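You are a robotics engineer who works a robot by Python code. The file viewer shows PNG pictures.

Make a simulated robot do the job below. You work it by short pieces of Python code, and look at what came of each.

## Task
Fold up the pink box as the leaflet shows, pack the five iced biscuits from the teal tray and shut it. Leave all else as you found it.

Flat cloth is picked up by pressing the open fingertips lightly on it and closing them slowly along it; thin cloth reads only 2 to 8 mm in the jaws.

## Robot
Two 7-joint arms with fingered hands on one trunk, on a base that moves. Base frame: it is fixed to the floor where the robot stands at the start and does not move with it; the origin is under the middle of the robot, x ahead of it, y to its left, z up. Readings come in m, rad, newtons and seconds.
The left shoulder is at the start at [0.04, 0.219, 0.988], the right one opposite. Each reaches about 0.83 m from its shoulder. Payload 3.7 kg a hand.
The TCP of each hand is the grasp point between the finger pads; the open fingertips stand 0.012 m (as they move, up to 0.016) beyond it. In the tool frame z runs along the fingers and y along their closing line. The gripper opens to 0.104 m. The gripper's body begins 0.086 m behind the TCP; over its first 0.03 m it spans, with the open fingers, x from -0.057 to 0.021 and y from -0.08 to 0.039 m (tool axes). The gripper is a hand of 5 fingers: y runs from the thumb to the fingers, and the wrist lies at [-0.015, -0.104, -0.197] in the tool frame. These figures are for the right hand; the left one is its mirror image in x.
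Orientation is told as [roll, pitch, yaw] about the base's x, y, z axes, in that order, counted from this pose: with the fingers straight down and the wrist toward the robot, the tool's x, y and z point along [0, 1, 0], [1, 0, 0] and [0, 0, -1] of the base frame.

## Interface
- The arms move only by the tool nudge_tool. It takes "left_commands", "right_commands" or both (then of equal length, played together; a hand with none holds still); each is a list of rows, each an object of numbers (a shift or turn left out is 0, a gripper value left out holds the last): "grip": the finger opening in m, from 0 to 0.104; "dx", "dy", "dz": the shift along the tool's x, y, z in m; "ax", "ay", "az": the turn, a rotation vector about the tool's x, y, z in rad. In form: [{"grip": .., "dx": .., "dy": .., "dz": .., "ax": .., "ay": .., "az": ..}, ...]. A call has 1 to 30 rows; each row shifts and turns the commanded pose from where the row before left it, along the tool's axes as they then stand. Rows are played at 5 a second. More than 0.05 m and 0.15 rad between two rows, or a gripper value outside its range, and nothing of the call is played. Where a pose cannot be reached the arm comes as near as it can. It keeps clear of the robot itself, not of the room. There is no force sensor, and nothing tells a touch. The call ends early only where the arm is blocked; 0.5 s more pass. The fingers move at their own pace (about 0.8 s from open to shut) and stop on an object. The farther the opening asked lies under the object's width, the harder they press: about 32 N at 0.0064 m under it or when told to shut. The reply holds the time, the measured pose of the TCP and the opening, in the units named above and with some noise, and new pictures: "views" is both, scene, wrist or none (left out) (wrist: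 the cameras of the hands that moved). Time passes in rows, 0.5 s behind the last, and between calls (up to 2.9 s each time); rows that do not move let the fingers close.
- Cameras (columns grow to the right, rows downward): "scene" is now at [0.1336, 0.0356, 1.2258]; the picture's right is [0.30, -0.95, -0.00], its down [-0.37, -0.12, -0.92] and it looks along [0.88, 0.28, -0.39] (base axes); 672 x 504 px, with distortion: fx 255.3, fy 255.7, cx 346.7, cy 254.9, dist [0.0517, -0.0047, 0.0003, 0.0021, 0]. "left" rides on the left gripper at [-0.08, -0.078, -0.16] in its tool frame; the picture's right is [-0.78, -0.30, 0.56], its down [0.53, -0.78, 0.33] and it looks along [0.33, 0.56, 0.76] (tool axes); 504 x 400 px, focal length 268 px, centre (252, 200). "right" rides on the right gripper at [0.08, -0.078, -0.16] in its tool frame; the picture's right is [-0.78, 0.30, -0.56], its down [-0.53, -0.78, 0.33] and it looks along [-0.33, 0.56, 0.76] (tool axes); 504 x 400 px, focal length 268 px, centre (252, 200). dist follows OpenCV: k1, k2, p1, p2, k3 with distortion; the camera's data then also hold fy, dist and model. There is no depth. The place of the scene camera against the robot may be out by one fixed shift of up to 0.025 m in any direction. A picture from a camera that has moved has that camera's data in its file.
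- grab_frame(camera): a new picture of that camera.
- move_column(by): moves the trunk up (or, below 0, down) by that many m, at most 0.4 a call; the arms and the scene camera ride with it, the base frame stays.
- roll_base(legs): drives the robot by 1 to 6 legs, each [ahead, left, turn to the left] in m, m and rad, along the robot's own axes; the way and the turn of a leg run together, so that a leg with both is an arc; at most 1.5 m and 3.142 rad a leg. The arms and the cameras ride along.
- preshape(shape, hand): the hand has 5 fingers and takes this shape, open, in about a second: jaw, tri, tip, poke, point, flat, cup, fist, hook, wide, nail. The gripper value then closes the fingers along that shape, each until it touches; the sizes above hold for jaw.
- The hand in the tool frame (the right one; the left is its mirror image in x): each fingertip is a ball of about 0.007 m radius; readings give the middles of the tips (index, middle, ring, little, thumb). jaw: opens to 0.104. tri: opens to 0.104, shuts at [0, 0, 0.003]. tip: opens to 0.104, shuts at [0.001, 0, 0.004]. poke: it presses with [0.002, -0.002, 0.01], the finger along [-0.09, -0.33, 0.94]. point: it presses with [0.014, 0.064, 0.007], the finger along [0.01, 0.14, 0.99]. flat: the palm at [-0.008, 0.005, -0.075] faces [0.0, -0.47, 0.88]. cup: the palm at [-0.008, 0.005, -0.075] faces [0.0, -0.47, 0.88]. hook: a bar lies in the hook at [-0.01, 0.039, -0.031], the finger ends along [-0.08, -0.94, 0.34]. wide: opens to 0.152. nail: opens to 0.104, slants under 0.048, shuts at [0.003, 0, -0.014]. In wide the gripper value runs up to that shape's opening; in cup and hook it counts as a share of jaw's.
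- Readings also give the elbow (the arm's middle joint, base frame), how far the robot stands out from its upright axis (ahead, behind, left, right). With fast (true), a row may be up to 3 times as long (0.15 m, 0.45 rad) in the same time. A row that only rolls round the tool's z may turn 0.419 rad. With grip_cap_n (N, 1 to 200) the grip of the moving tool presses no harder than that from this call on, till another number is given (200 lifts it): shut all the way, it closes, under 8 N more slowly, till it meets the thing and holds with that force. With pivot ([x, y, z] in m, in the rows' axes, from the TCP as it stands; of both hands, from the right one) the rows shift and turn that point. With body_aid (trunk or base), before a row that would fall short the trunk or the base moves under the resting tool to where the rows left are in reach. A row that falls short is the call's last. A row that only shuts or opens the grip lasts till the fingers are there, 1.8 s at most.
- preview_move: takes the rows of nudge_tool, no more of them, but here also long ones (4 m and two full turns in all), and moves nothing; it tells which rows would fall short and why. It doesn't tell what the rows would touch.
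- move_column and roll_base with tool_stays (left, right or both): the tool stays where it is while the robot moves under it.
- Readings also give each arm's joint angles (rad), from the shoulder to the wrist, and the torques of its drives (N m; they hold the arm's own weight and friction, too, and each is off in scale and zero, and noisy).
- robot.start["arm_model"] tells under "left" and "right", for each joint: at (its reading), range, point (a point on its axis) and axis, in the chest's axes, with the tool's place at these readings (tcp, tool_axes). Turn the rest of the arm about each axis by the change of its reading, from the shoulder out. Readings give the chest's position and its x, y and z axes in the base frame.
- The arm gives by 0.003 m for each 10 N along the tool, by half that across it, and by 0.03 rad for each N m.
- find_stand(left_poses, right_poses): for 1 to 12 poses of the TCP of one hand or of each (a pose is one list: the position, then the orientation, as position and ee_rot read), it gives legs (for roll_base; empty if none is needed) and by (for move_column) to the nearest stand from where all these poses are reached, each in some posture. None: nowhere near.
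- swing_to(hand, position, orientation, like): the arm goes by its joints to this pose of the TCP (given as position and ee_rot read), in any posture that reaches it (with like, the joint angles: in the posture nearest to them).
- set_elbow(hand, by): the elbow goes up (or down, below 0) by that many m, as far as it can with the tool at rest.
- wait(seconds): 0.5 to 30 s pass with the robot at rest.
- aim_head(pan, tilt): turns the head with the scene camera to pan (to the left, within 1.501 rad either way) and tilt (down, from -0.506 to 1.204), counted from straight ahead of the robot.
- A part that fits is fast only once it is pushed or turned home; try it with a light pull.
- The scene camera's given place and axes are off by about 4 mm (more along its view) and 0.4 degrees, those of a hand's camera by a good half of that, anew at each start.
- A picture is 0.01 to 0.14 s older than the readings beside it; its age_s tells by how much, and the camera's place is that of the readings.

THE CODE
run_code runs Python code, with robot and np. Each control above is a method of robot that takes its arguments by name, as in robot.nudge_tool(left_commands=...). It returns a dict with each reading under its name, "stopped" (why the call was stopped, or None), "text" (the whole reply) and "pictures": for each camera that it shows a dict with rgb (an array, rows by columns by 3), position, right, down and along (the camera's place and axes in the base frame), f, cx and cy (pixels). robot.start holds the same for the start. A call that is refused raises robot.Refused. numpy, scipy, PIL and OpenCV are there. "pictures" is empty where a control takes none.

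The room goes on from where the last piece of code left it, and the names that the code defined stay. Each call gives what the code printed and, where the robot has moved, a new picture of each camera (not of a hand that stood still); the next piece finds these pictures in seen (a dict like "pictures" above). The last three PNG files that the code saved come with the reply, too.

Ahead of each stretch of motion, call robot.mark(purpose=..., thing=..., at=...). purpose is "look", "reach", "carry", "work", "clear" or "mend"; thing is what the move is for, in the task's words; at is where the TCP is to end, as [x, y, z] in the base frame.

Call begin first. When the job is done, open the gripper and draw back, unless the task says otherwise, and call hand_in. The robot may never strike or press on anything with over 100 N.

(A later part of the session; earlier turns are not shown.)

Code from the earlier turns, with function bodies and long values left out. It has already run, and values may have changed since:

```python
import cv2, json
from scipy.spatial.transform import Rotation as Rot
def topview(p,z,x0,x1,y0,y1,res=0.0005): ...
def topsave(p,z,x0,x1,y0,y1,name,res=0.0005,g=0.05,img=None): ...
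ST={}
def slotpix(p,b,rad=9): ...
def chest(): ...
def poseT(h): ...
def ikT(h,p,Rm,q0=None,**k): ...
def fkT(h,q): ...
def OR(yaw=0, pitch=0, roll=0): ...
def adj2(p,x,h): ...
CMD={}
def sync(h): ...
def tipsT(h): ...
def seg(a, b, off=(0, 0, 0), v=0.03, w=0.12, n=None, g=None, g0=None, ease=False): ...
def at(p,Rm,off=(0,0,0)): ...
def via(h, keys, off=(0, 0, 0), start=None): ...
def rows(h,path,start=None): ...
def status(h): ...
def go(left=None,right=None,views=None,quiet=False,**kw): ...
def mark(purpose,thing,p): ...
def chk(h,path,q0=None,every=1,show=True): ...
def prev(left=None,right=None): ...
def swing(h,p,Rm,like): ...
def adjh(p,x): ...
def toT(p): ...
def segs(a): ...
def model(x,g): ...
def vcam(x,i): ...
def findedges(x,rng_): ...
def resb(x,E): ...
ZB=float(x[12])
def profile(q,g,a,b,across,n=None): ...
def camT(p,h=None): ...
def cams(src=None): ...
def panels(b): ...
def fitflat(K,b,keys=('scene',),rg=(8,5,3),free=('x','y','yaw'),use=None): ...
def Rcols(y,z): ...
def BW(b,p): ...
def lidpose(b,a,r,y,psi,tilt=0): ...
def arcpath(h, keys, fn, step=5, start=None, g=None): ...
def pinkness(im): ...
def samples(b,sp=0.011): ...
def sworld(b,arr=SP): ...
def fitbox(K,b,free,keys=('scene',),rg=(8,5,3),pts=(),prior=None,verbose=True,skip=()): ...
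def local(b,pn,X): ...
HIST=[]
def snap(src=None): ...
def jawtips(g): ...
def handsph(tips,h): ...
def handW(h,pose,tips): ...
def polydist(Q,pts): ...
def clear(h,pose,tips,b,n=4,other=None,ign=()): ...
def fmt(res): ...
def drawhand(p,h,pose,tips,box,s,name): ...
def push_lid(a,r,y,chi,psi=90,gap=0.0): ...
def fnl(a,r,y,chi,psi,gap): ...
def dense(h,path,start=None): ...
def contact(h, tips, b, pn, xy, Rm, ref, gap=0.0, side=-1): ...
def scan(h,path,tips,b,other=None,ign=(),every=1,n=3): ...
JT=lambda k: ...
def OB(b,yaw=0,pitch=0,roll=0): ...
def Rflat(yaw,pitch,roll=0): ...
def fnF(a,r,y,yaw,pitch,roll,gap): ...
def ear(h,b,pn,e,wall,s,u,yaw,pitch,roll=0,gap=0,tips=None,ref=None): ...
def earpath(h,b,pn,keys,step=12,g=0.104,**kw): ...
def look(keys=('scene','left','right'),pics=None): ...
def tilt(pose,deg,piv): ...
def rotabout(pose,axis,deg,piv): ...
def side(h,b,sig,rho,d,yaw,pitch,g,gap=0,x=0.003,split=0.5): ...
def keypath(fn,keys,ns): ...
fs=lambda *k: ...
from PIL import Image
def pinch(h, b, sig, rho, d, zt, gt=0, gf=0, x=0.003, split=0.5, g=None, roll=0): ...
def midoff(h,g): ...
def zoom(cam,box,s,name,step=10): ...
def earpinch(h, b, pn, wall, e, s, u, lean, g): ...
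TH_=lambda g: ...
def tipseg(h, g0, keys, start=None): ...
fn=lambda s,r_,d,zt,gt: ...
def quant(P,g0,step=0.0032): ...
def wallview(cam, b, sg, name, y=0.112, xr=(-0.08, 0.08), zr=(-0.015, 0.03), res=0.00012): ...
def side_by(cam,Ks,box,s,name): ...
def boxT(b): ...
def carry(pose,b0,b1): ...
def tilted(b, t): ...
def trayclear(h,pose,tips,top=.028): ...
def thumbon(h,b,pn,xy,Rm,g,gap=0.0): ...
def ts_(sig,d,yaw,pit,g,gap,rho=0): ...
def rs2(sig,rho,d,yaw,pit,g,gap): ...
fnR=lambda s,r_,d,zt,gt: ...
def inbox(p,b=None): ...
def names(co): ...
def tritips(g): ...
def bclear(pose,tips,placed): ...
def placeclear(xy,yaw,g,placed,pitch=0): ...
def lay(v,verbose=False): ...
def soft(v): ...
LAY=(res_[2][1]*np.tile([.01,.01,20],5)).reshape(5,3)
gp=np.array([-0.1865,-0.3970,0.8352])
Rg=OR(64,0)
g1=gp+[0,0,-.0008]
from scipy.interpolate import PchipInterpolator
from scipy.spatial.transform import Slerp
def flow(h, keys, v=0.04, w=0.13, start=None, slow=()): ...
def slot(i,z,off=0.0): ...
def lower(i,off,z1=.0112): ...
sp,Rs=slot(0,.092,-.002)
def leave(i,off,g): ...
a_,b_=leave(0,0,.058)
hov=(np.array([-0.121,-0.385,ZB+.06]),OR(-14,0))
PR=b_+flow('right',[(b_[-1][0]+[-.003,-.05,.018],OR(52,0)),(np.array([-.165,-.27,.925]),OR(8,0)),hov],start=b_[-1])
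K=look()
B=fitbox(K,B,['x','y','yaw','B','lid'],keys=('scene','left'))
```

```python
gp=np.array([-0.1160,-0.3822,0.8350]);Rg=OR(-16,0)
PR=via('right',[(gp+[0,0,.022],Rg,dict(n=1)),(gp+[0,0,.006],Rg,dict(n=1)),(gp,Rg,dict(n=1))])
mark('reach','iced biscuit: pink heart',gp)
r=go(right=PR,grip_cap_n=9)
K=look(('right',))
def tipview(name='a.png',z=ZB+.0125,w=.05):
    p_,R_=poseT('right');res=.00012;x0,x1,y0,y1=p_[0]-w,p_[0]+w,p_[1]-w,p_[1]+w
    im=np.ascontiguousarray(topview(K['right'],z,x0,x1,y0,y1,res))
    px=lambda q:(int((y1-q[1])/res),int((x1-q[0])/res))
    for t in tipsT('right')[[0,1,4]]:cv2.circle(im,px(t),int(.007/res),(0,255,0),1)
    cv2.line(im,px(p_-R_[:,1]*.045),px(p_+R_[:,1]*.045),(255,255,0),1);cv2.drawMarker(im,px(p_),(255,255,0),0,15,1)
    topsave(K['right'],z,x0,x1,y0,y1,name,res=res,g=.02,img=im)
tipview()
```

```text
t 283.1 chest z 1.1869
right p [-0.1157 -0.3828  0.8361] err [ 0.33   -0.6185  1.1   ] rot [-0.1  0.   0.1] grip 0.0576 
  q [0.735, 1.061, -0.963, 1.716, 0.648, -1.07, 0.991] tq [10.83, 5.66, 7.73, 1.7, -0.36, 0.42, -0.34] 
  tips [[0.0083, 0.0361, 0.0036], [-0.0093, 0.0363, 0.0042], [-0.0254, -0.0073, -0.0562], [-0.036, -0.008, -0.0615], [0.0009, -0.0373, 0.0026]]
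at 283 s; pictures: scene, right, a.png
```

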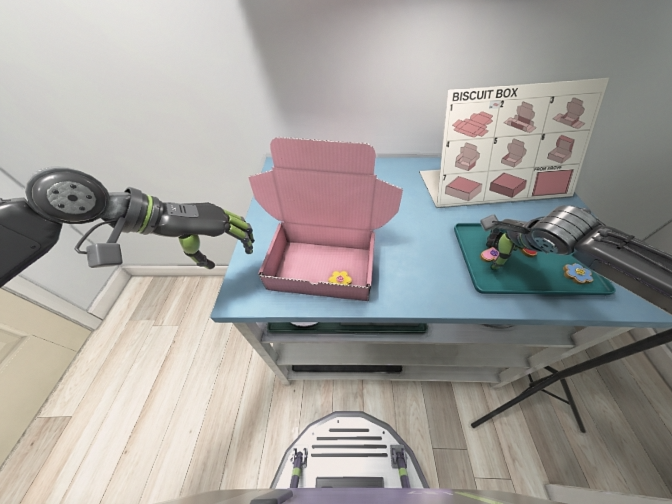

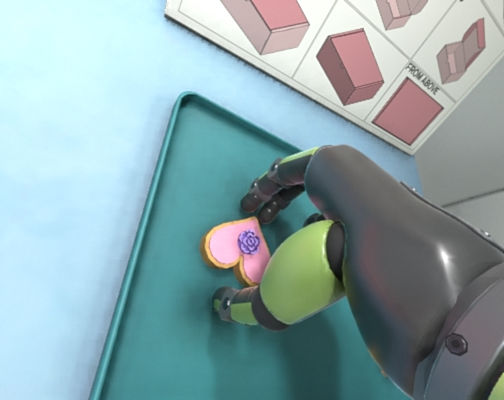

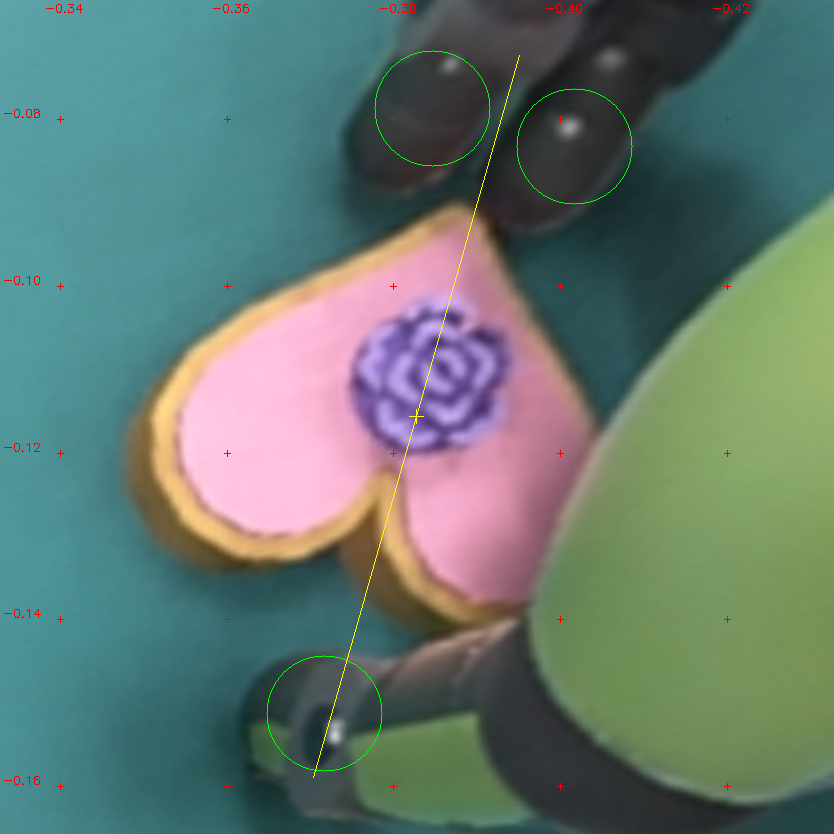

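```python
g1=gp+[0,0.0005,-.001]
r=go(right=[(g1,Rg,None),(g1,Rg,.018)],grip_cap_n=9)
mark('carry','iced biscuit: pink heart',slot(1,.0112)[0])
r=go(right=[(g1+[0,0,.008],Rg,None),(g1+[0,0,.025],Rg,None),(g1+[-.003,.008,.05],Rg,None)])
K=look(('right','scene'))
zoom('right',(180,140,340,330),5,'a.png');zoom('scene',(470,220,570,305),10,'b.png')
```

```text
t 284.0 chest z 1.1869
right p [-0.1148 -0.3823  0.8377] err [ 1.1776 -0.607   3.7   ] rot [-0.1  0.   0.1] grip 0.0325 
  q [0.737, 1.058, -0.963, 1.714, 0.648, -1.072, 0.99] tq [8.91, 5.35, 6.61, 2.05, -0.33, 0.26, -0.31] 
  tips [[0.0093, 0.0229, 0.0051], [-0.0087, 0.0237, 0.0047], [-0.0254, -0.0073, -0.0562], [-0.036, -0.008, -0.0615], [0.0005, -0.0307, 0.0033]]
t 285.7 chest z 1.1865
right p [-0.1187 -0.3724  0.885 ] err [0.3438 1.3027 1.    ] rot [-0.1  0.1  0.1] grip 0.0369 
  q [0.801, 1.087, -0.922, 1.81, 0.714, -1.197, 0.976] tq [12.05, 5.5, 8.99, 2.62, -0.69, 0.45, -0.27] 
  tips [[0.0089, 0.0238, 0.0036], [-0.0089, 0.0244, 0.004], [-0.0244, -0.0048, -0.0645], [-0.037, -0.0049, -0.0696], [-0.0005, -0.0282, 0.003]]
at 286 s; pictures: scene, right, a.png, b.png
```

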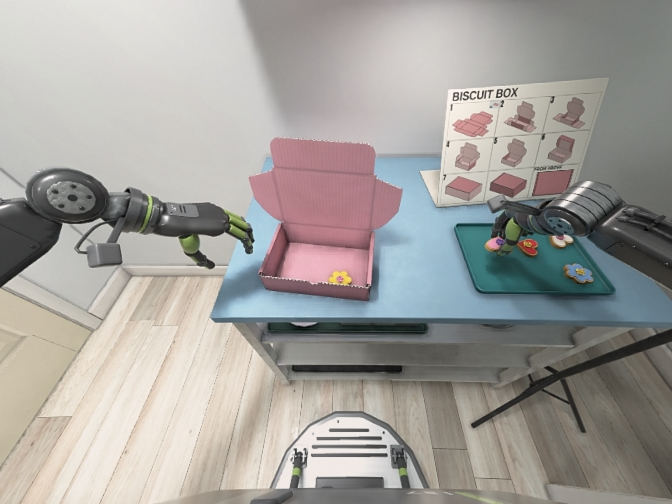

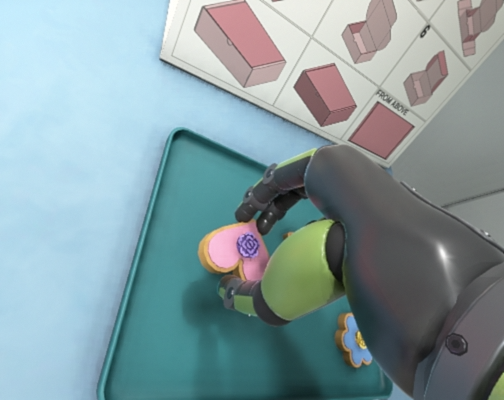

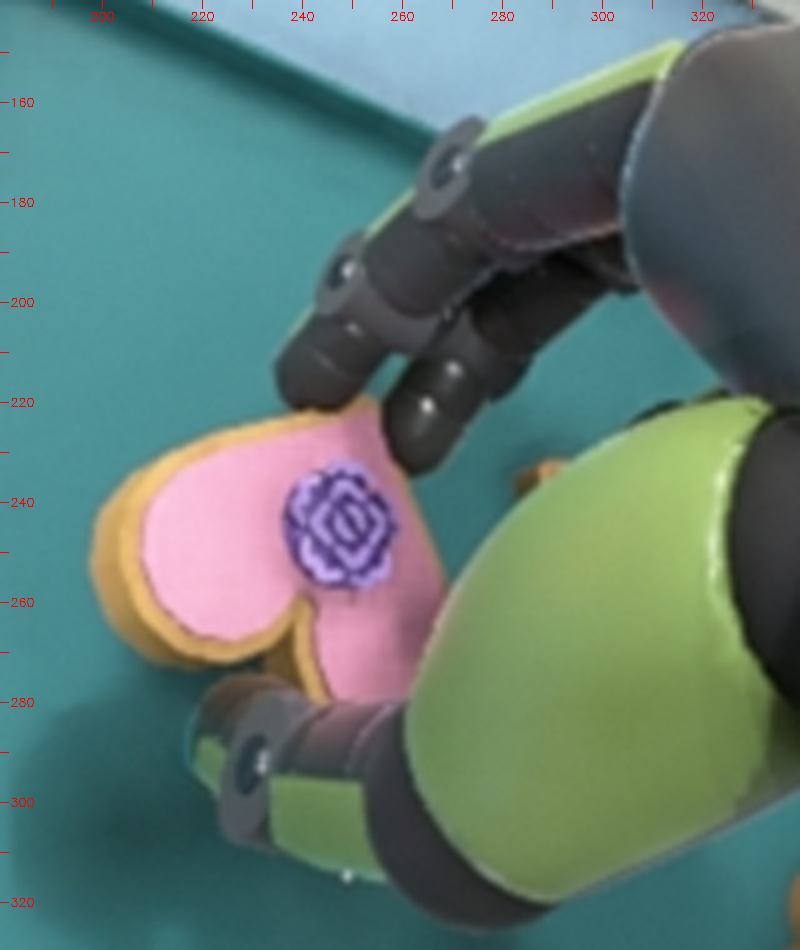

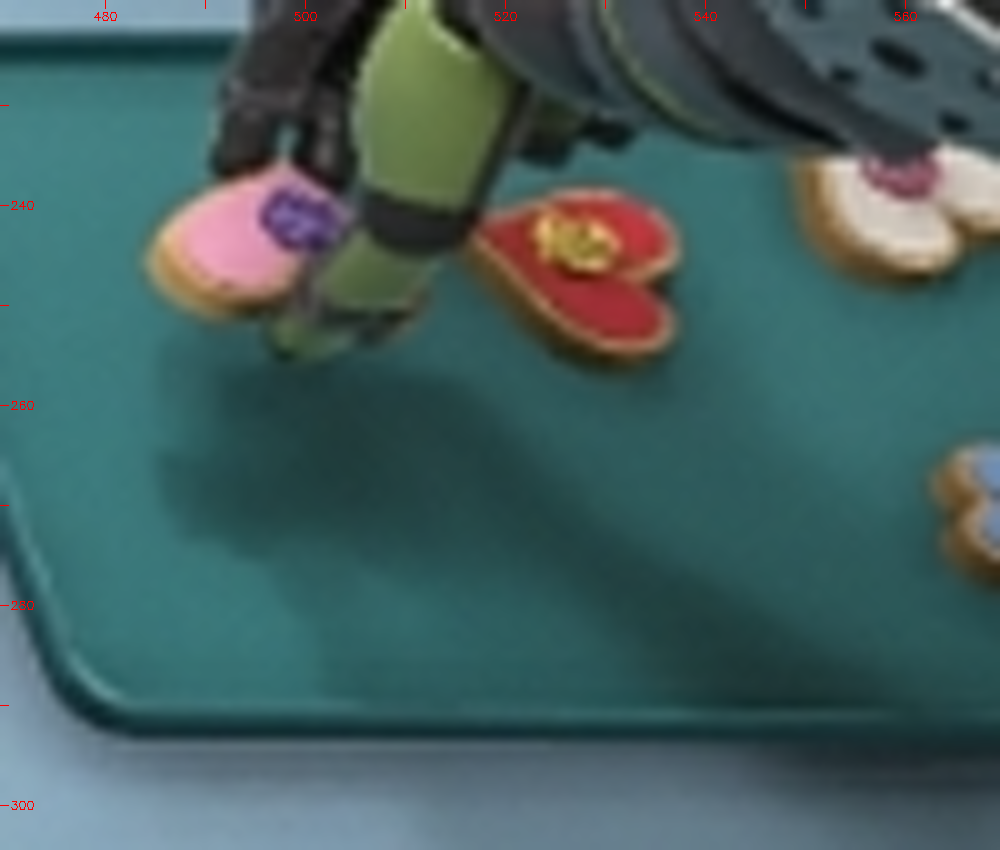

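```python
sp,Rs=slot(1,.096,-.001)
PR=flow('right',[(np.array([-.16,-.27,.918]),OR(5,0)),(np.array([-.185,-.10,.93]),OR(32,0)),(sp+[-.012,-.04,.01],Rs),(sp,Rs)],v=.038)+lower(1,-.001,.0128)
scan('right',PR,tritips(.037),B,n=2,ign=[('.*','base|table')])
chk('right',PR,every=4)
mark('carry','iced biscuit: pink heart',PR[-1][0])
r=go(right=PR)
K=look();print(inbox(tipsT('right')))
zoom('right',(150,120,370,340),4,'a.png');zoom('left',(230,40,370,200),6,'b.png')
```

```text
0 cam/dR 156  palm/dR 198
1 cam/dR 165  palm/dR 166
2 f0/dR 131  palm/dR 135
3 f0/dR 97  f1/dR 107
4 f0/dR 68  f1/dR 71
5 f1/dR 45  f0/dR 56
6 tip0/sR 43  tip0/rR 43
7 tip0/rR 26  tip0/sR 27
8 tip4/rR 26  tip4/sR 27
9 tip4/rR 36  tip4/iR 36
10 f1/lid 36  f3/lid 38
11 f1/lid 29  f3/lid 31
12 f1/lid 26  f3/lid 28
13 f1/B 24  f1/lid 24
14 f1/B 22  f3/B 24
15 f1/B 22  f3/B 24
0 [-0.135 -0.341  0.898] [ 0.81  1.1  -0.93  1.91  0.75 -1.2   0.94] err 0.000 0.00 mg 0.60 [-0.48 -0.51  1.09]
4 [-0.175 -0.2    0.925] [ 0.94  0.95 -1.03  2.11  0.82 -1.27  0.78] err 0.000 0.00 mg 0.40 [-0.43 -0.48  1.08]
8 [-0.177 -0.051  0.93 ] [ 1.09  0.57 -1.21  1.99  0.81 -1.31  0.72] err 0.000 0.00 mg 0.53 [-0.35 -0.39  1.07]
12 [-0.144  0.057  0.883] [ 1.12  0.24 -1.35  1.61  0.72 -1.18  0.73] err 0.000 0.00 mg 0.64 [-0.32 -0.29  1.06]
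15 [-0.144  0.057  0.835] [ 1.05  0.23 -1.39  1.55  0.65 -1.09  0.73] err 0.000 0.00 mg 0.63 [-0.33 -0.29  1.03]
t 289.8 chest z 1.1882
right p [-0.1438  0.0589  0.8354] err [ 0.0259  1.9936 -0.0166] rot [-0.   0.   0.2] grip 0.0364 
  q [0.951, 0.213, -1.265, 1.555, 0.588, -1.15, 0.641] tq [14.78, -1.25, 8.12, 4.23, -0.38, 0.65, -0.35] 
  tips [[0.0089, 0.0238, 0.0036], [-0.0089, 0.0244, 0.004], [-0.0244, -0.0048, -0.0645], [-0.0371, -0.0053, -0.0713], [-0.0005, -0.0282, 0.003]]
[[ 0.0179  0.0305  0.0092]
 [ 0.0304  0.0179  0.0088]
 [ 0.0197 -0.0133  0.0773]
 [ 0.028  -0.0229  0.0841]
 [-0.0138 -0.0118  0.0098]]
at 290 s; pictures: scene, right, a.png, b.png
```

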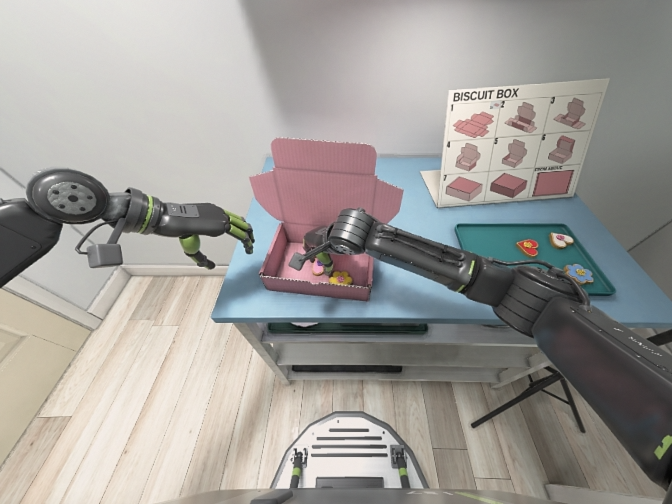

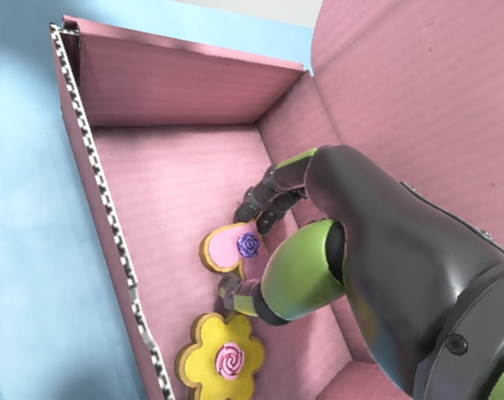

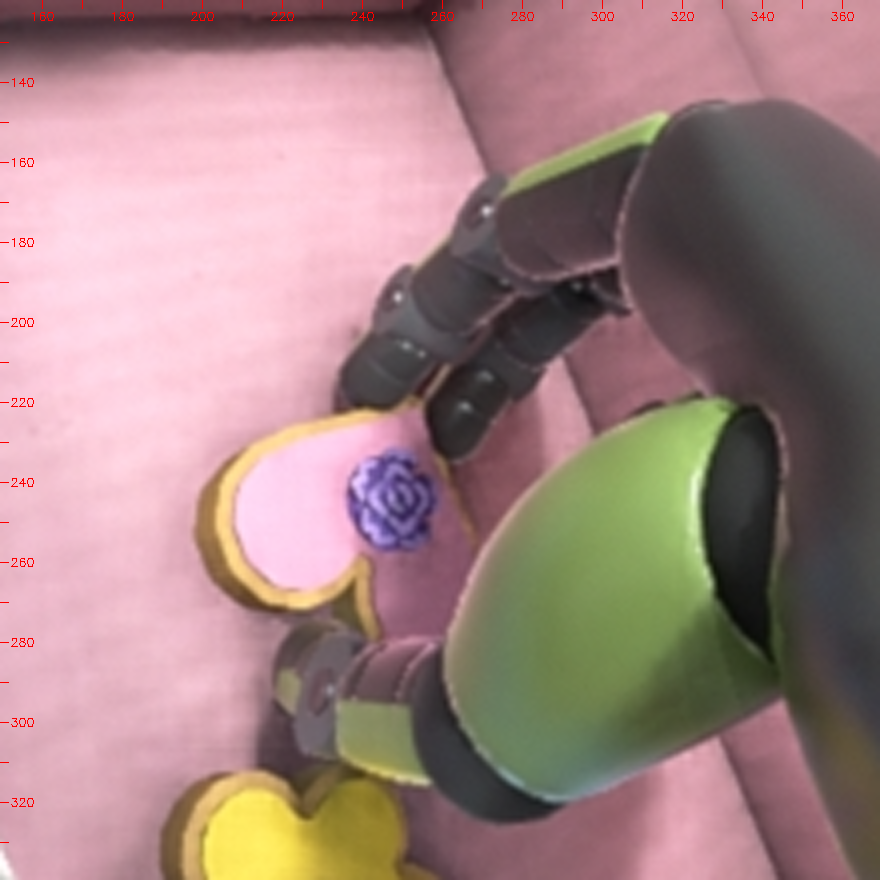

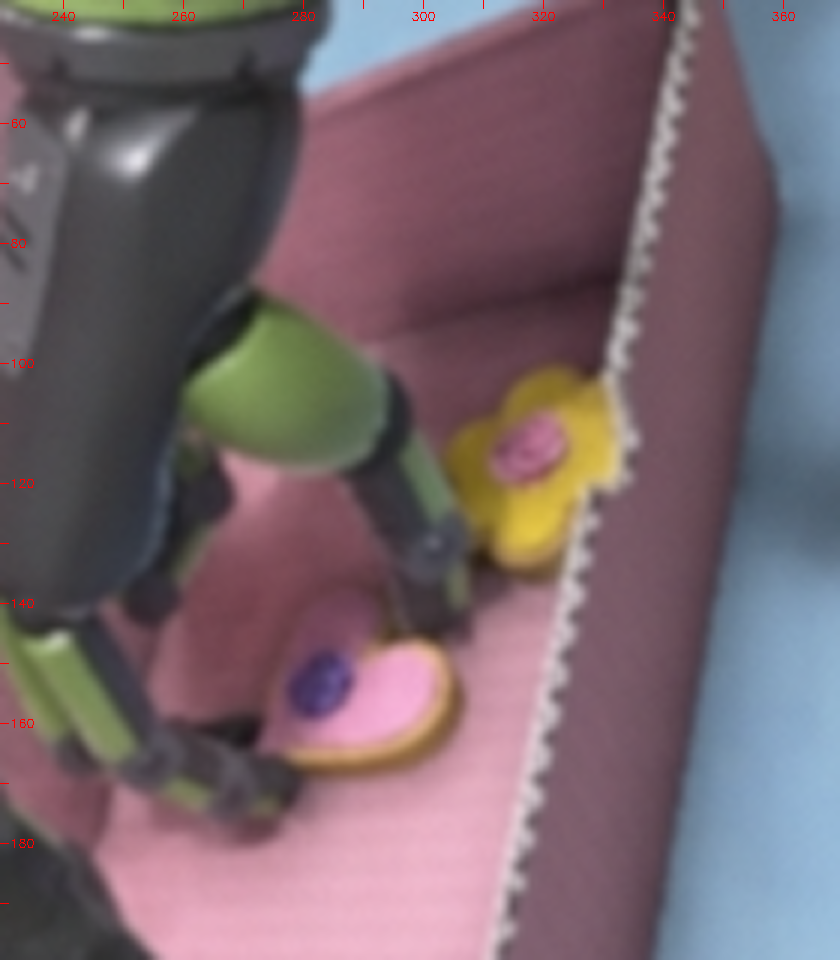

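```python
a_,b_=leave(1,0,.047)
hov=(np.array([-0.0900,-0.4775,ZB+.045]),OR(62,0))
PR=b_+flow('right',[(b_[-1][0]+[-.025,-.05,.018],OR(40,0)),(np.array([-.18,-.14,.93]),OR(46,0),.058),(np.array([-.125,-.39,.91]),OR(58,0)),hov],start=b_[-1],v=.043)
scan('right',PR,tritips(.05),B,n=2,ign=[('.*','base|table')])
chk('right',PR,every=4)
mark('clear','iced biscuit: pink heart',b_[-1][0])
r=go(right=a_+b_[:1],quiet=True);print(ST['right_grip_width'],ST['right_fingertips'])
mark('reach','iced biscuit: red heart',hov[0])
r=go(right=PR[1:])
K=look()
B=fitbox(K,B,['x','y','yaw','B','lid'],keys=('scene','left'))
tipview();zoom('scene',(250,205,400,310),8,'c.png')
```

```text
0 f1/B 21  f1/lid 23
1 f1/lid 23  f3/lid 27
2 f1/lid 27  f3/lid 31
3 f1/lid 45  f3/lid 47
4 tip4/rR 34  tip4/iR 34
5 tip4/rR 29  tip4/sR 30
6 tip0/rR 27  tip0/sR 28
7 tip0/sR 44  tip0/rR 44
8 f1/dR 45  f2/dR 64
9 f1/dR 64  f0/dR 76
10 f1/dR 94  f0/dR 101
11 f1/dR 128  f0/dR 131
12 f1/dR 163  f0/dR 165
13 f1/dR 199  f0/dR 200
14 f1/dR 234  f0/dR 235
15 f0/dR 269  f1/dR 269
16 f0/dR 305  f1/dR 305
0 [-0.144  0.057  0.847] [ 0.97  0.22 -1.26  1.57  0.61 -1.17  0.65] err 0.000 0.00 mg 0.62 [-0.34 -0.28  1.02]
4 [-0.172 -0.014  0.931] [ 1.1   0.48 -1.21  1.89  0.86 -1.27  0.59] err 0.000 0.00 mg 0.62 [-0.34 -0.36  1.06]
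8 [-0.178 -0.176  0.929] [ 1.05  0.97 -1.13  1.98  1.24 -1.03  0.11] err 0.000 0.00 mg 0.53 [-0.43 -0.49  1.1 ]
12 [-0.142 -0.336  0.918] [ 1.    1.14 -1.04  1.57  1.75 -1.05 -0.71] err 0.000 0.00 mg 0.95 [-0.47 -0.52  1.12]
16 [-0.09  -0.478  0.868] [ 1.12  0.84 -0.94  0.56  1.83 -1.41 -1.52] err 0.000 0.00 mg 0.52 [-0.39 -0.46  1.1 ]
0.0472 [[0.009, 0.0303, 0.0032], [-0.0096, 0.0307, 0.0041], [-0.0248, -0.0063, -0.0605], [-0.0355, -0.0062, -0.0672], [-0.0005, -0.0325, 0.0029]]
t 295.8 chest z 1.1864
right p [-0.0916 -0.4749  0.8667] err [-1.5634  2.605  -0.9166] rot [-0.1  0.2  0.3] grip 0.0569 
  q [1.094, 0.852, -0.885, 0.618, 1.784, -1.414, -1.487] tq [15.82, 4.32, 6.03, 2.54, 0.73, 0.18, -0.33] 
  tips [[0.0091, 0.0359, 0.0042], [-0.0084, 0.0367, 0.0046], [-0.0249, -0.007, -0.0549], [-0.0371, -0.0076, -0.0624], [0.0007, -0.0379, 0.003]]
fit {'x': (-0.1509, 0.0002), 'y': (0.0523, 0.0002), 'yaw': (-7.1, 0.1), 'B': (84.8, 0.6), 'lid': (0.4, 0.9)} {'scene': 183, 'left': 118} 0.53
at 296 s; pictures: scene, right, a.png, c.png
```

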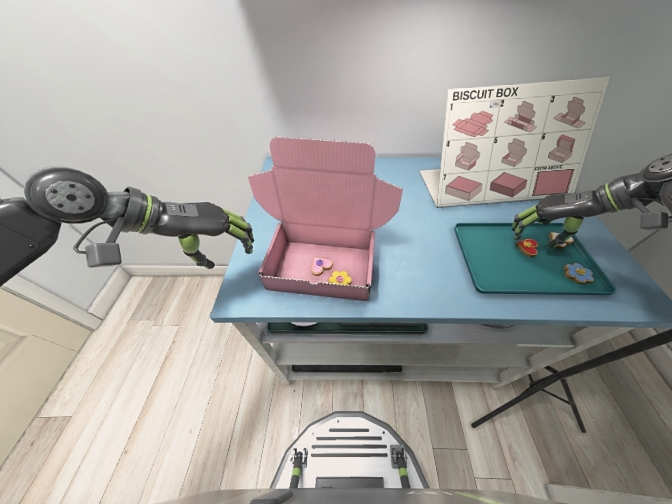

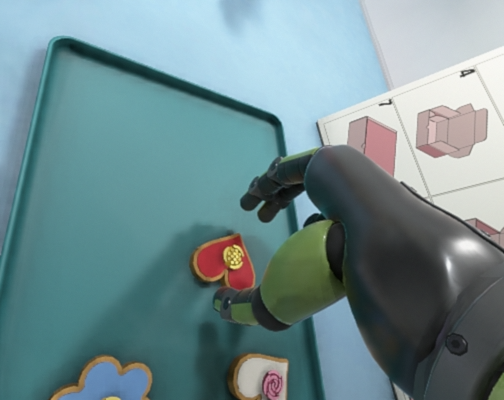

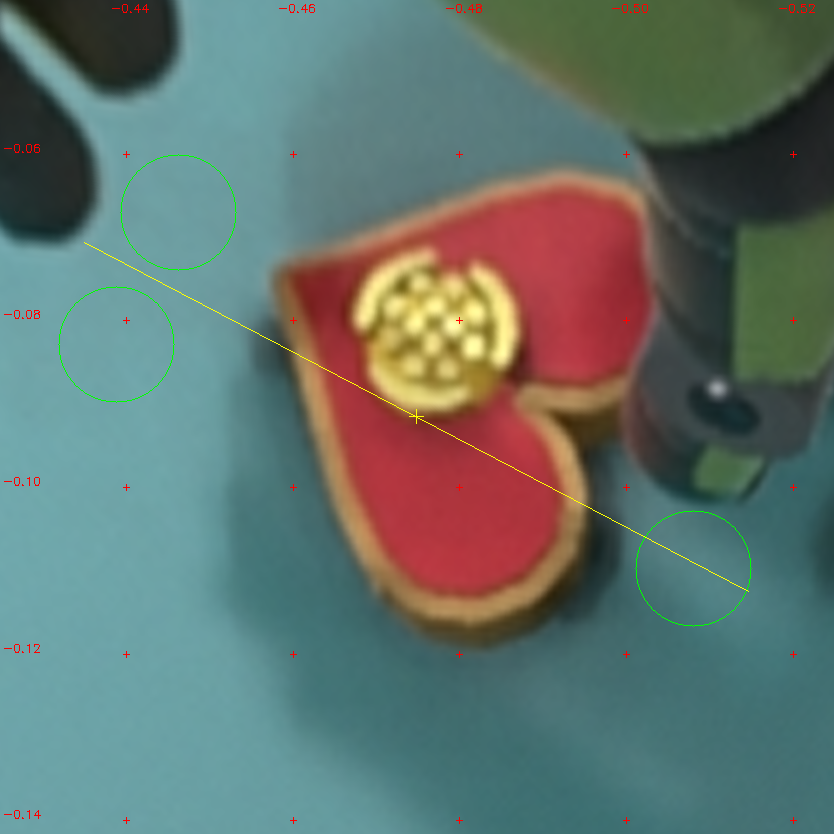

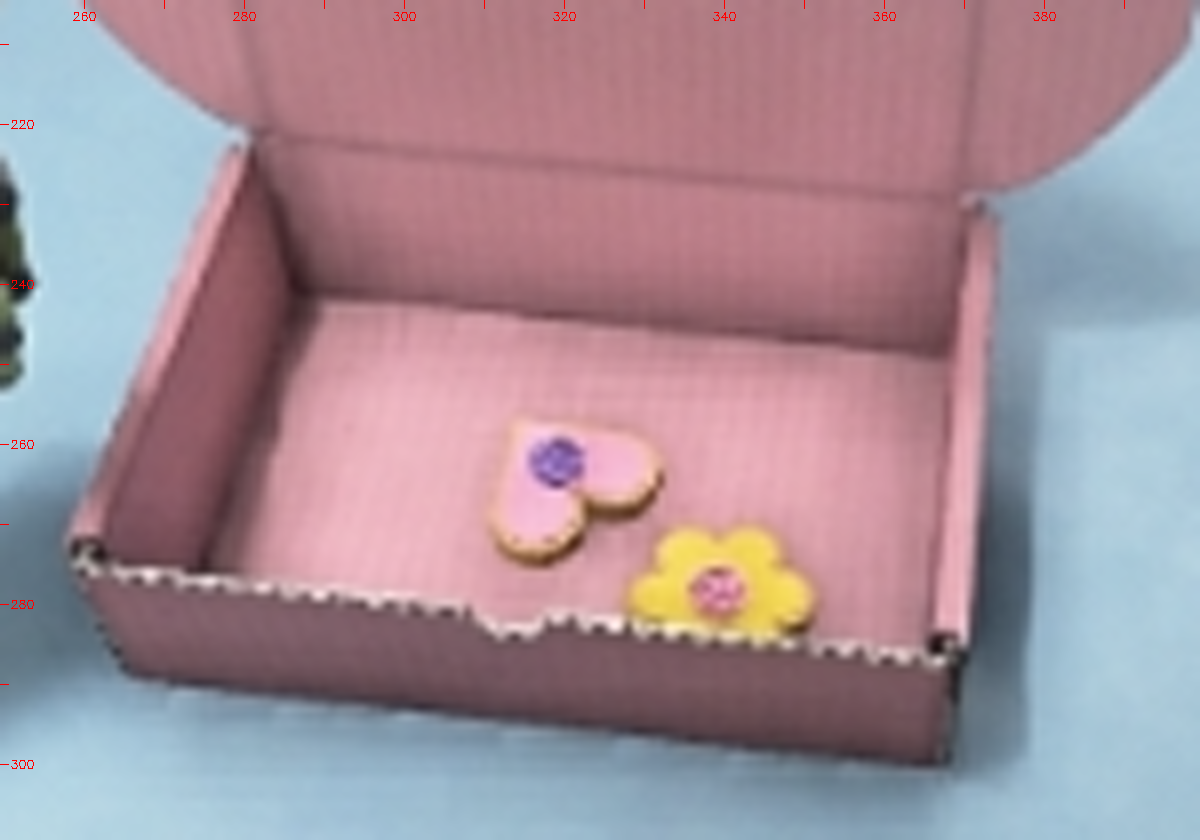

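```python
gp=np.array([-0.0852,-0.4805,0.8348]);Rg=OR(62,0)
PR=via('right',[(gp+[0,0,.016],Rg,dict(n=1)),(gp+[0,0,.005],Rg,dict(n=1)),(gp,Rg,dict(n=1))])
chk('right',PR,every=2)
mark('reach','iced biscuit: red heart',gp)
r=go(right=PR,grip_cap_n=9)
K=look(('right',));tipview()
```

```text
0 [-0.085 -0.48   0.851] [ 1.13  0.77 -0.88  0.43  1.76 -1.42 -1.6 ] err 0.000 0.00 mg 0.39 [-0.38 -0.45  1.1 ]
2 [-0.085 -0.48   0.835] [ 1.14  0.72 -0.85  0.32  1.73 -1.42 -1.67] err 0.000 0.00 mg 0.29 [-0.37 -0.43  1.09]
t 296.7 chest z 1.1864
right p [-0.0848 -0.4792  0.8366] err [0.3905 1.257  1.8   ] rot [-0.   0.1  0.3] grip 0.0568 
  q [1.131, 0.737, -0.881, 0.358, 1.759, -1.412, -1.649] tq [15.41, 3.76, 3.89, 2.28, 0.47, 0.02, -0.31] 
  tips [[0.0091, 0.0359, 0.0042], [-0.0084, 0.0367, 0.0046], [-0.0249, -0.007, -0.0549], [-0.0371, -0.0076, -0.0624], [0.0007, -0.0379, 0.003]]
at 297 s; pictures: scene, right, a.png
```

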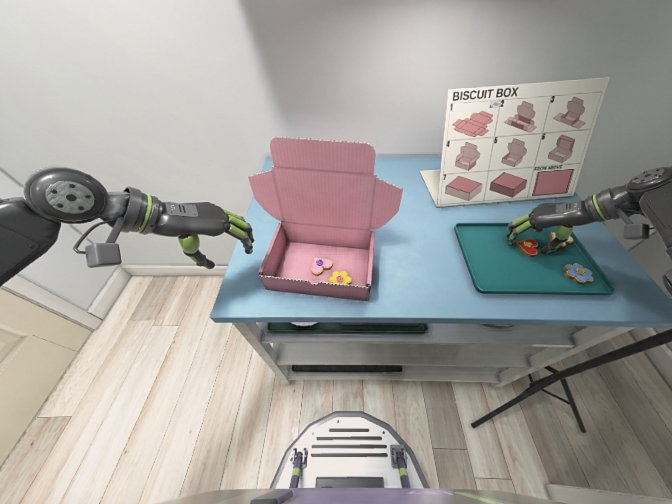

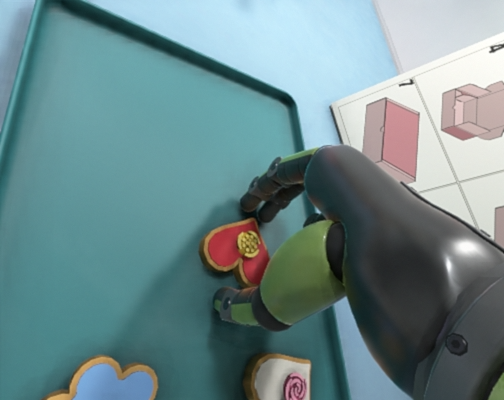

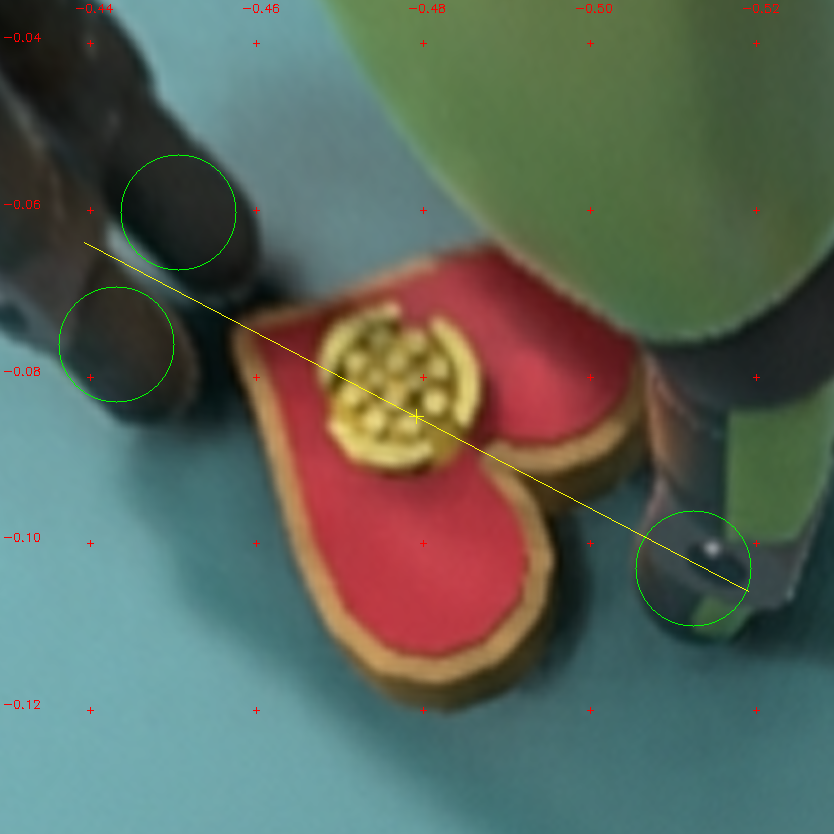

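```python
g1=gp+[-.0008,-.0012,-.0015]
r=go(right=[(g1,Rg,None),(g1,Rg,.018)],grip_cap_n=9);zg=poseT('right')[0][2]
mark('carry','iced biscuit: red heart',slot(2,.0112)[0])
r=go(right=[(g1+[0,0,.008],Rg,None),(g1+[0,0,.025],Rg,None),(g1+[-.005,.01,.05],Rg,None)])
K=look(('right','scene'))
zoom('right',(180,140,340,330),5,'a.png');zoom('scene',(490,205,590,290),10,'b.png')
```

```text
t 297.5 chest z 1.1864
right p [-0.0852 -0.4798  0.8367] err [0.7552 1.9465 3.4   ] rot [-0.   0.1  0.3] grip 0.0366 
  q [1.141, 0.728, -0.883, 0.335, 1.756, -1.415, -1.662] tq [13.34, 4.05, 3.7, 1.62, 0.11, 0.22, -0.38] 
  tips [[0.0096, 0.0234, 0.0038], [-0.0086, 0.0251, 0.0046], [-0.0249, -0.007, -0.0549], [-0.0371, -0.0076, -0.0624], [0.0, -0.0311, 0.0034]]
t 298.6 chest z 1.1858
right p [-0.0935 -0.4717  0.8822] err [-2.4635 -0.047  -1.1   ] rot [-0.2  0.2  0.1] grip 0.0371 
  q [1.086, 0.878, -0.853, 0.698, 1.759, -1.428, -1.426] tq [15.93, 4.86, 6.74, 2.68, 0.88, 0.13, -0.35] 
  tips [[0.009, 0.0252, 0.0038], [-0.0089, 0.025, 0.0044], [-0.0251, -0.0074, -0.0644], [-0.0363, -0.008, -0.0683], [0.0006, -0.0281, 0.0026]]
at 299 s; pictures: scene, right, a.png, b.png
```

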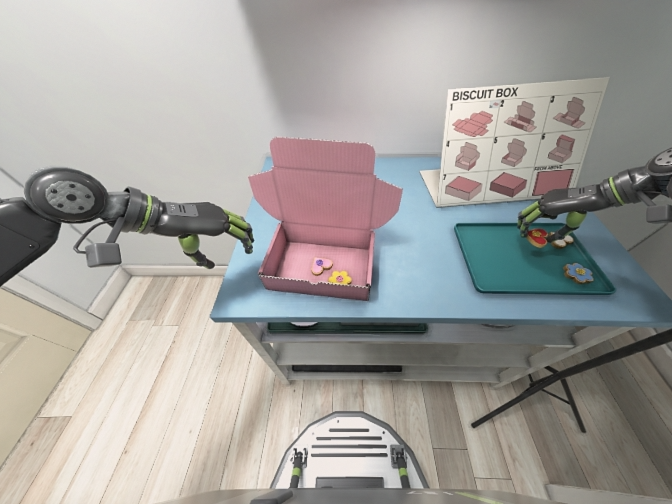

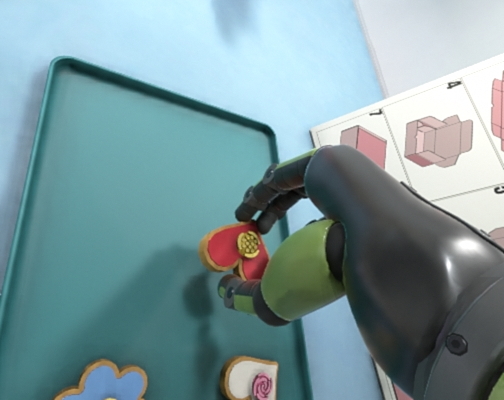

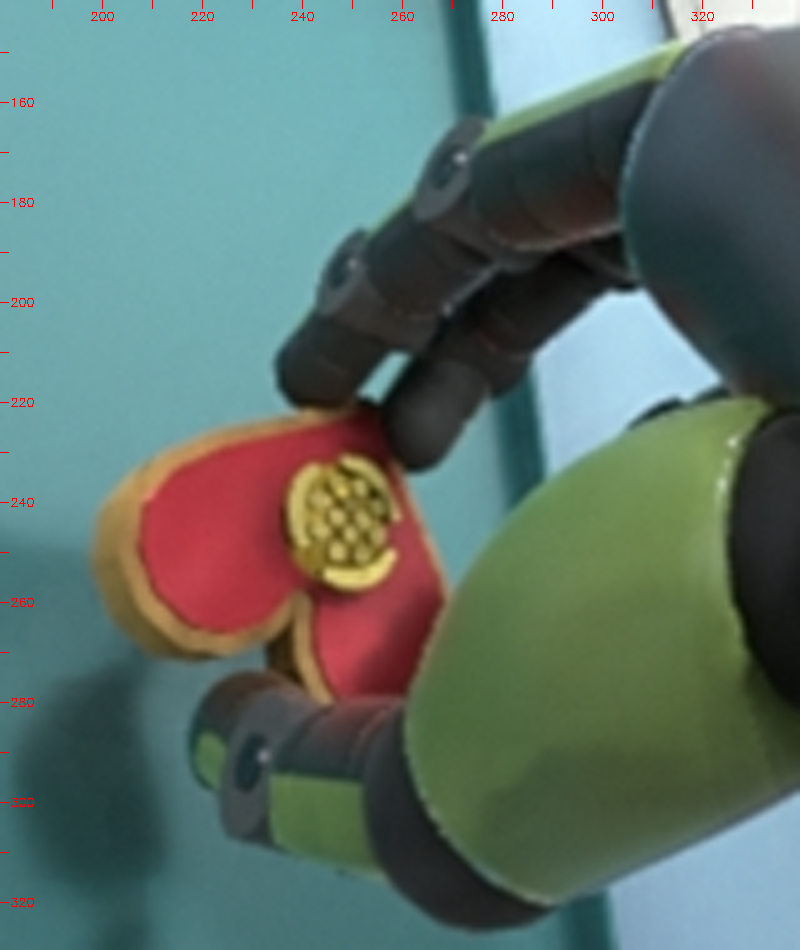

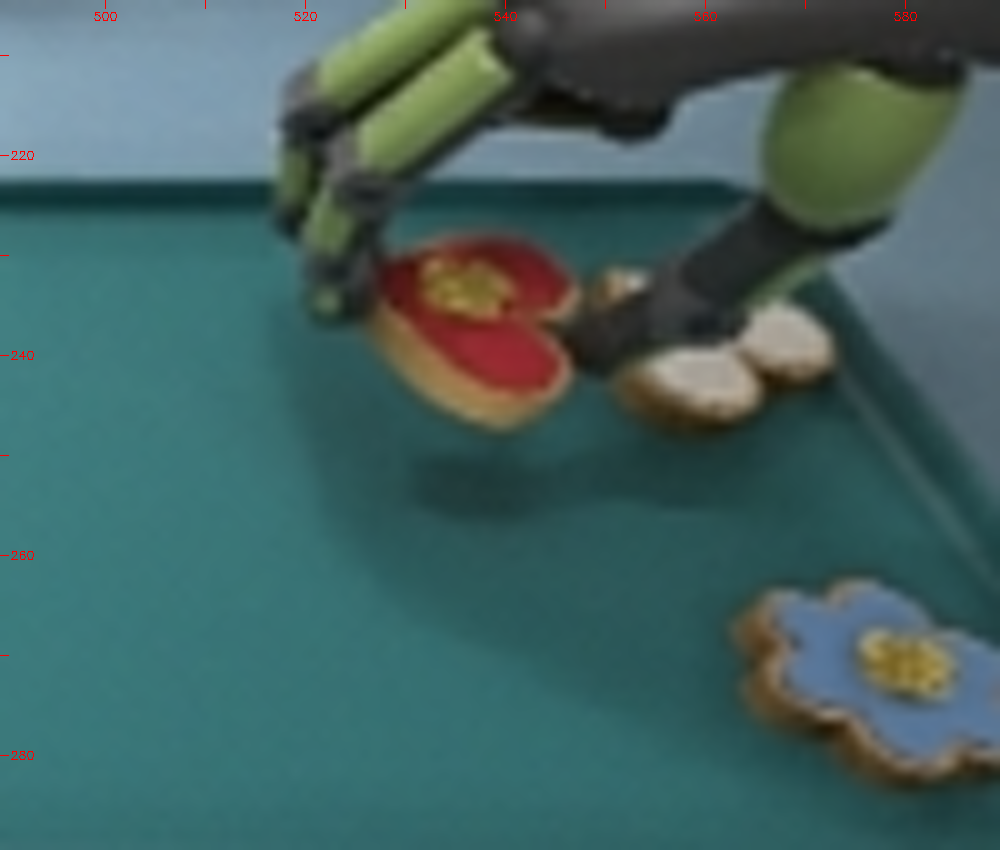

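```python
LAY[2]=[-.0305,.0585,56]
sp,Rs=slot(2,.096,-.001)
PR=flow('right',[(np.array([-.135,-.38,.912]),OR(58,0)),(np.array([-.185,-.12,.93]),OR(52,0)),(sp+[-.003,-.045,.01],Rs),(sp,Rs)],v=.042)+lower(2,-.001,.0122)
scan('right',PR,tritips(.046),B,n=2,ign=[('.*','base|table')],other=handW('left',poseT('left'),jawtips(.06)))
chk('right',PR,every=4)
mark('carry','iced biscuit: red heart',PR[-1][0])
r=go(right=PR)
K=look();print(inbox(tipsT('right')))
zoom('right',(150,120,370,340),4,'a.png');zoom('left',(200,60,370,240),5,'b.png')
```

```text
0 f1/dR 263  f0/dR 263
1 f1/dR 228  f0/dR 229
2 f1/dR 192  f0/dR 194
3 f1/dR 156  f0/dR 160
4 f1/dR 121  f0/dR 127
5 f1/dR 88  f0/dR 99
6 f1/dR 62  f0/dR 78
7 f1/dR 51  f2/dR 61
8 tip0/rR 39  tip0/sR 39
9 tip1/rR 26  tip0/rR 26
10 tip4/rR 27  tip4/sR 27
11 tip4/rR 35  tip4/iR 35
12 tip4/F 47  thumb/F 52
13 tip4/F 44  thumb/F 50
14 tip0/iL 25  tip0/rL 25
15 f0/iL 11  f0/rL 12
16 f0/iL 4  f0/rL 5
17 f0/iL 4  f1/iL 6
18 f0/iL 4  f1/iL 6
0 [-0.11  -0.437  0.897] [ 0.97  1.   -0.83  1.04  1.79 -1.33 -1.2 ] err 0.000 0.00 mg 0.67 [-0.44 -0.49  1.09]
4 [-0.161 -0.288  0.922] [ 0.88  1.1  -0.88  1.74  1.59 -1.1  -0.51] err 0.000 0.00 mg 0.77 [-0.47 -0.51  1.09]
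8 [-0.185 -0.127  0.93 ] [ 0.99  0.81 -1.04  1.98  1.16 -1.16  0.13] err 0.000 0.00 mg 0.53 [-0.4  -0.45  1.07]
12 [-0.178  0.035  0.929] [ 1.11  0.34 -1.22  1.79  0.9  -1.25  0.47] err 0.000 0.00 mg 0.72 [-0.32 -0.33  1.06]
16 [-0.173  0.115  0.855] [ 1.07  0.11 -1.37  1.51  0.75 -1.09  0.53] err 0.000 0.00 mg 0.51 [-0.32 -0.25  1.04]
18 [-0.173  0.115  0.835] [ 1.04  0.11 -1.39  1.47  0.72 -1.05  0.53] err 0.000 0.00 mg 0.51 [-0.32 -0.25  1.03]
t 302.9 chest z 1.1875
right p [-0.1749  0.1172  0.8342] err [-1.6397  2.3425 -0.6166] rot [-0.2 -0.1  0.1] grip 0.0368 
  q [0.977, 0.098, -1.318, 1.484, 0.677, -1.089, 0.475] tq [14.23, -2.42, 7.46, 3.14, -0.2, 0.6, -0.37] 
  tips [[0.009, 0.0252, 0.0038], [-0.0089, 0.025, 0.0044], [-0.025, -0.0039, -0.0657], [-0.0369, -0.0063, -0.071], [0.0006, -0.0281, 0.0026]]
[[-0.0253  0.0874  0.0077]
 [-0.0105  0.0772  0.0072]
 [-0.0135  0.0445  0.0774]
 [-0.0049  0.0359  0.0827]
 [-0.048   0.0384  0.009 ]]
at 303 s; pictures: scene, right, a.png, b.png
```

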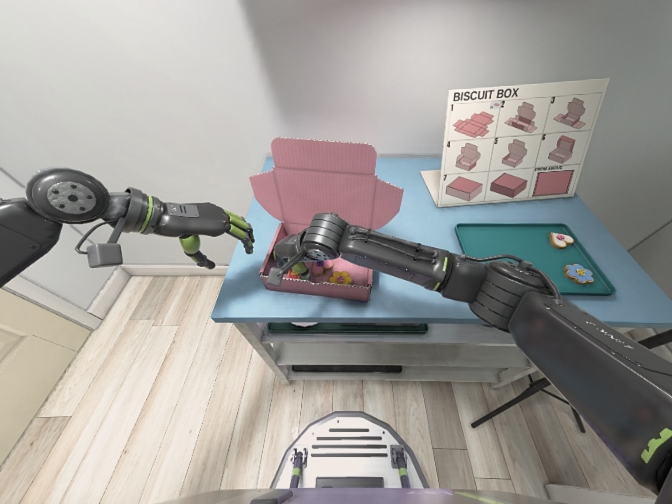

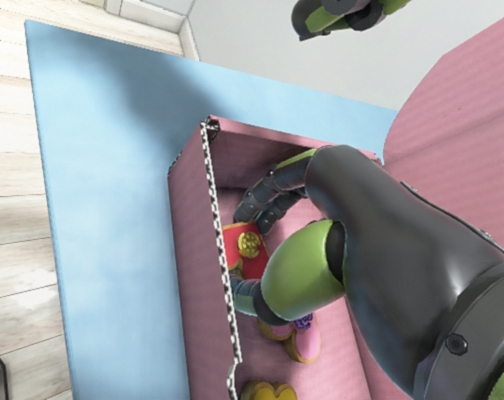

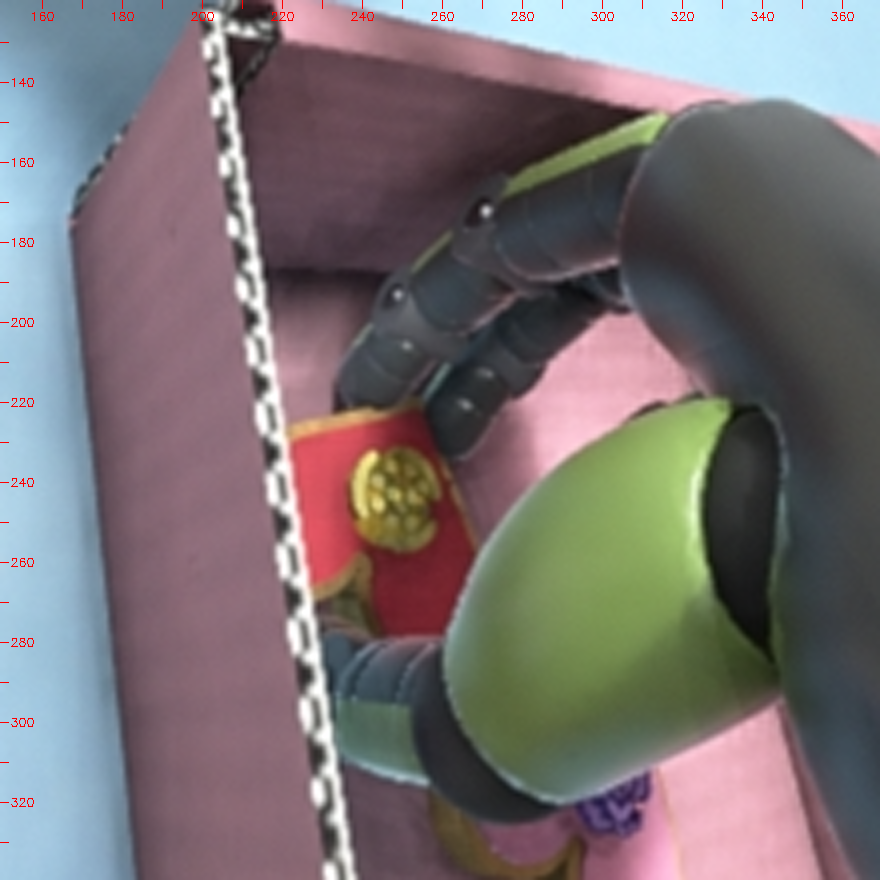

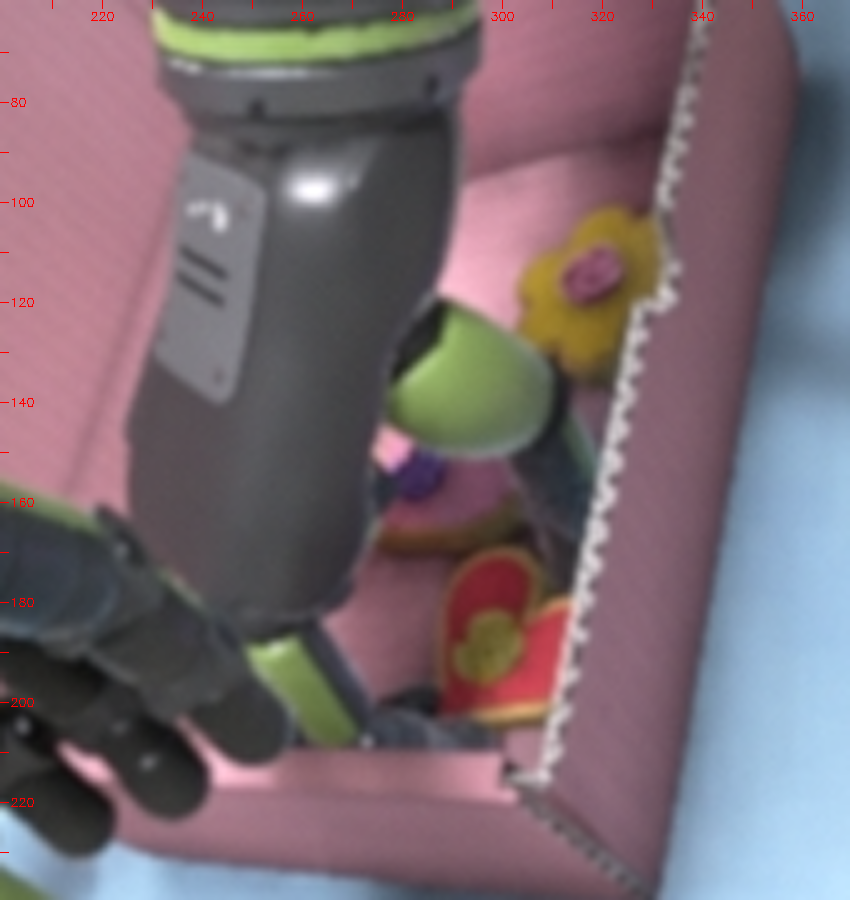

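```python
print([(i,h_['t']) for i,h_ in enumerate(HIST)][-12:])
ims=[]
for q in [[h_ for h_ in HIST if abs(h_['t']-295.8)<.05][-1]['K']['right'],[h_ for h_ in HIST if abs(h_['t']-282.0)<.05][-1]['K']['right'],K['scene']]:
    topsave(q,ZB+.0125,-.25,.01,-.64,-.50,'t.png',res=0.0003,g=.02);ims.append(np.array(Image.open('t.png')))
Image.fromarray(np.concatenate(ims,1)).save('a.png')
```

```text
[(78, 269.2), (79, 271.1), (80, 273.1), (81, 276.6), (82, 282.0), (83, 283.1), (84, 285.7), (85, 289.8), (86, 295.8), (87, 296.7), (88, 298.6), (89, 302.9)]
at 303 s; pictures: t.png, a.png
```

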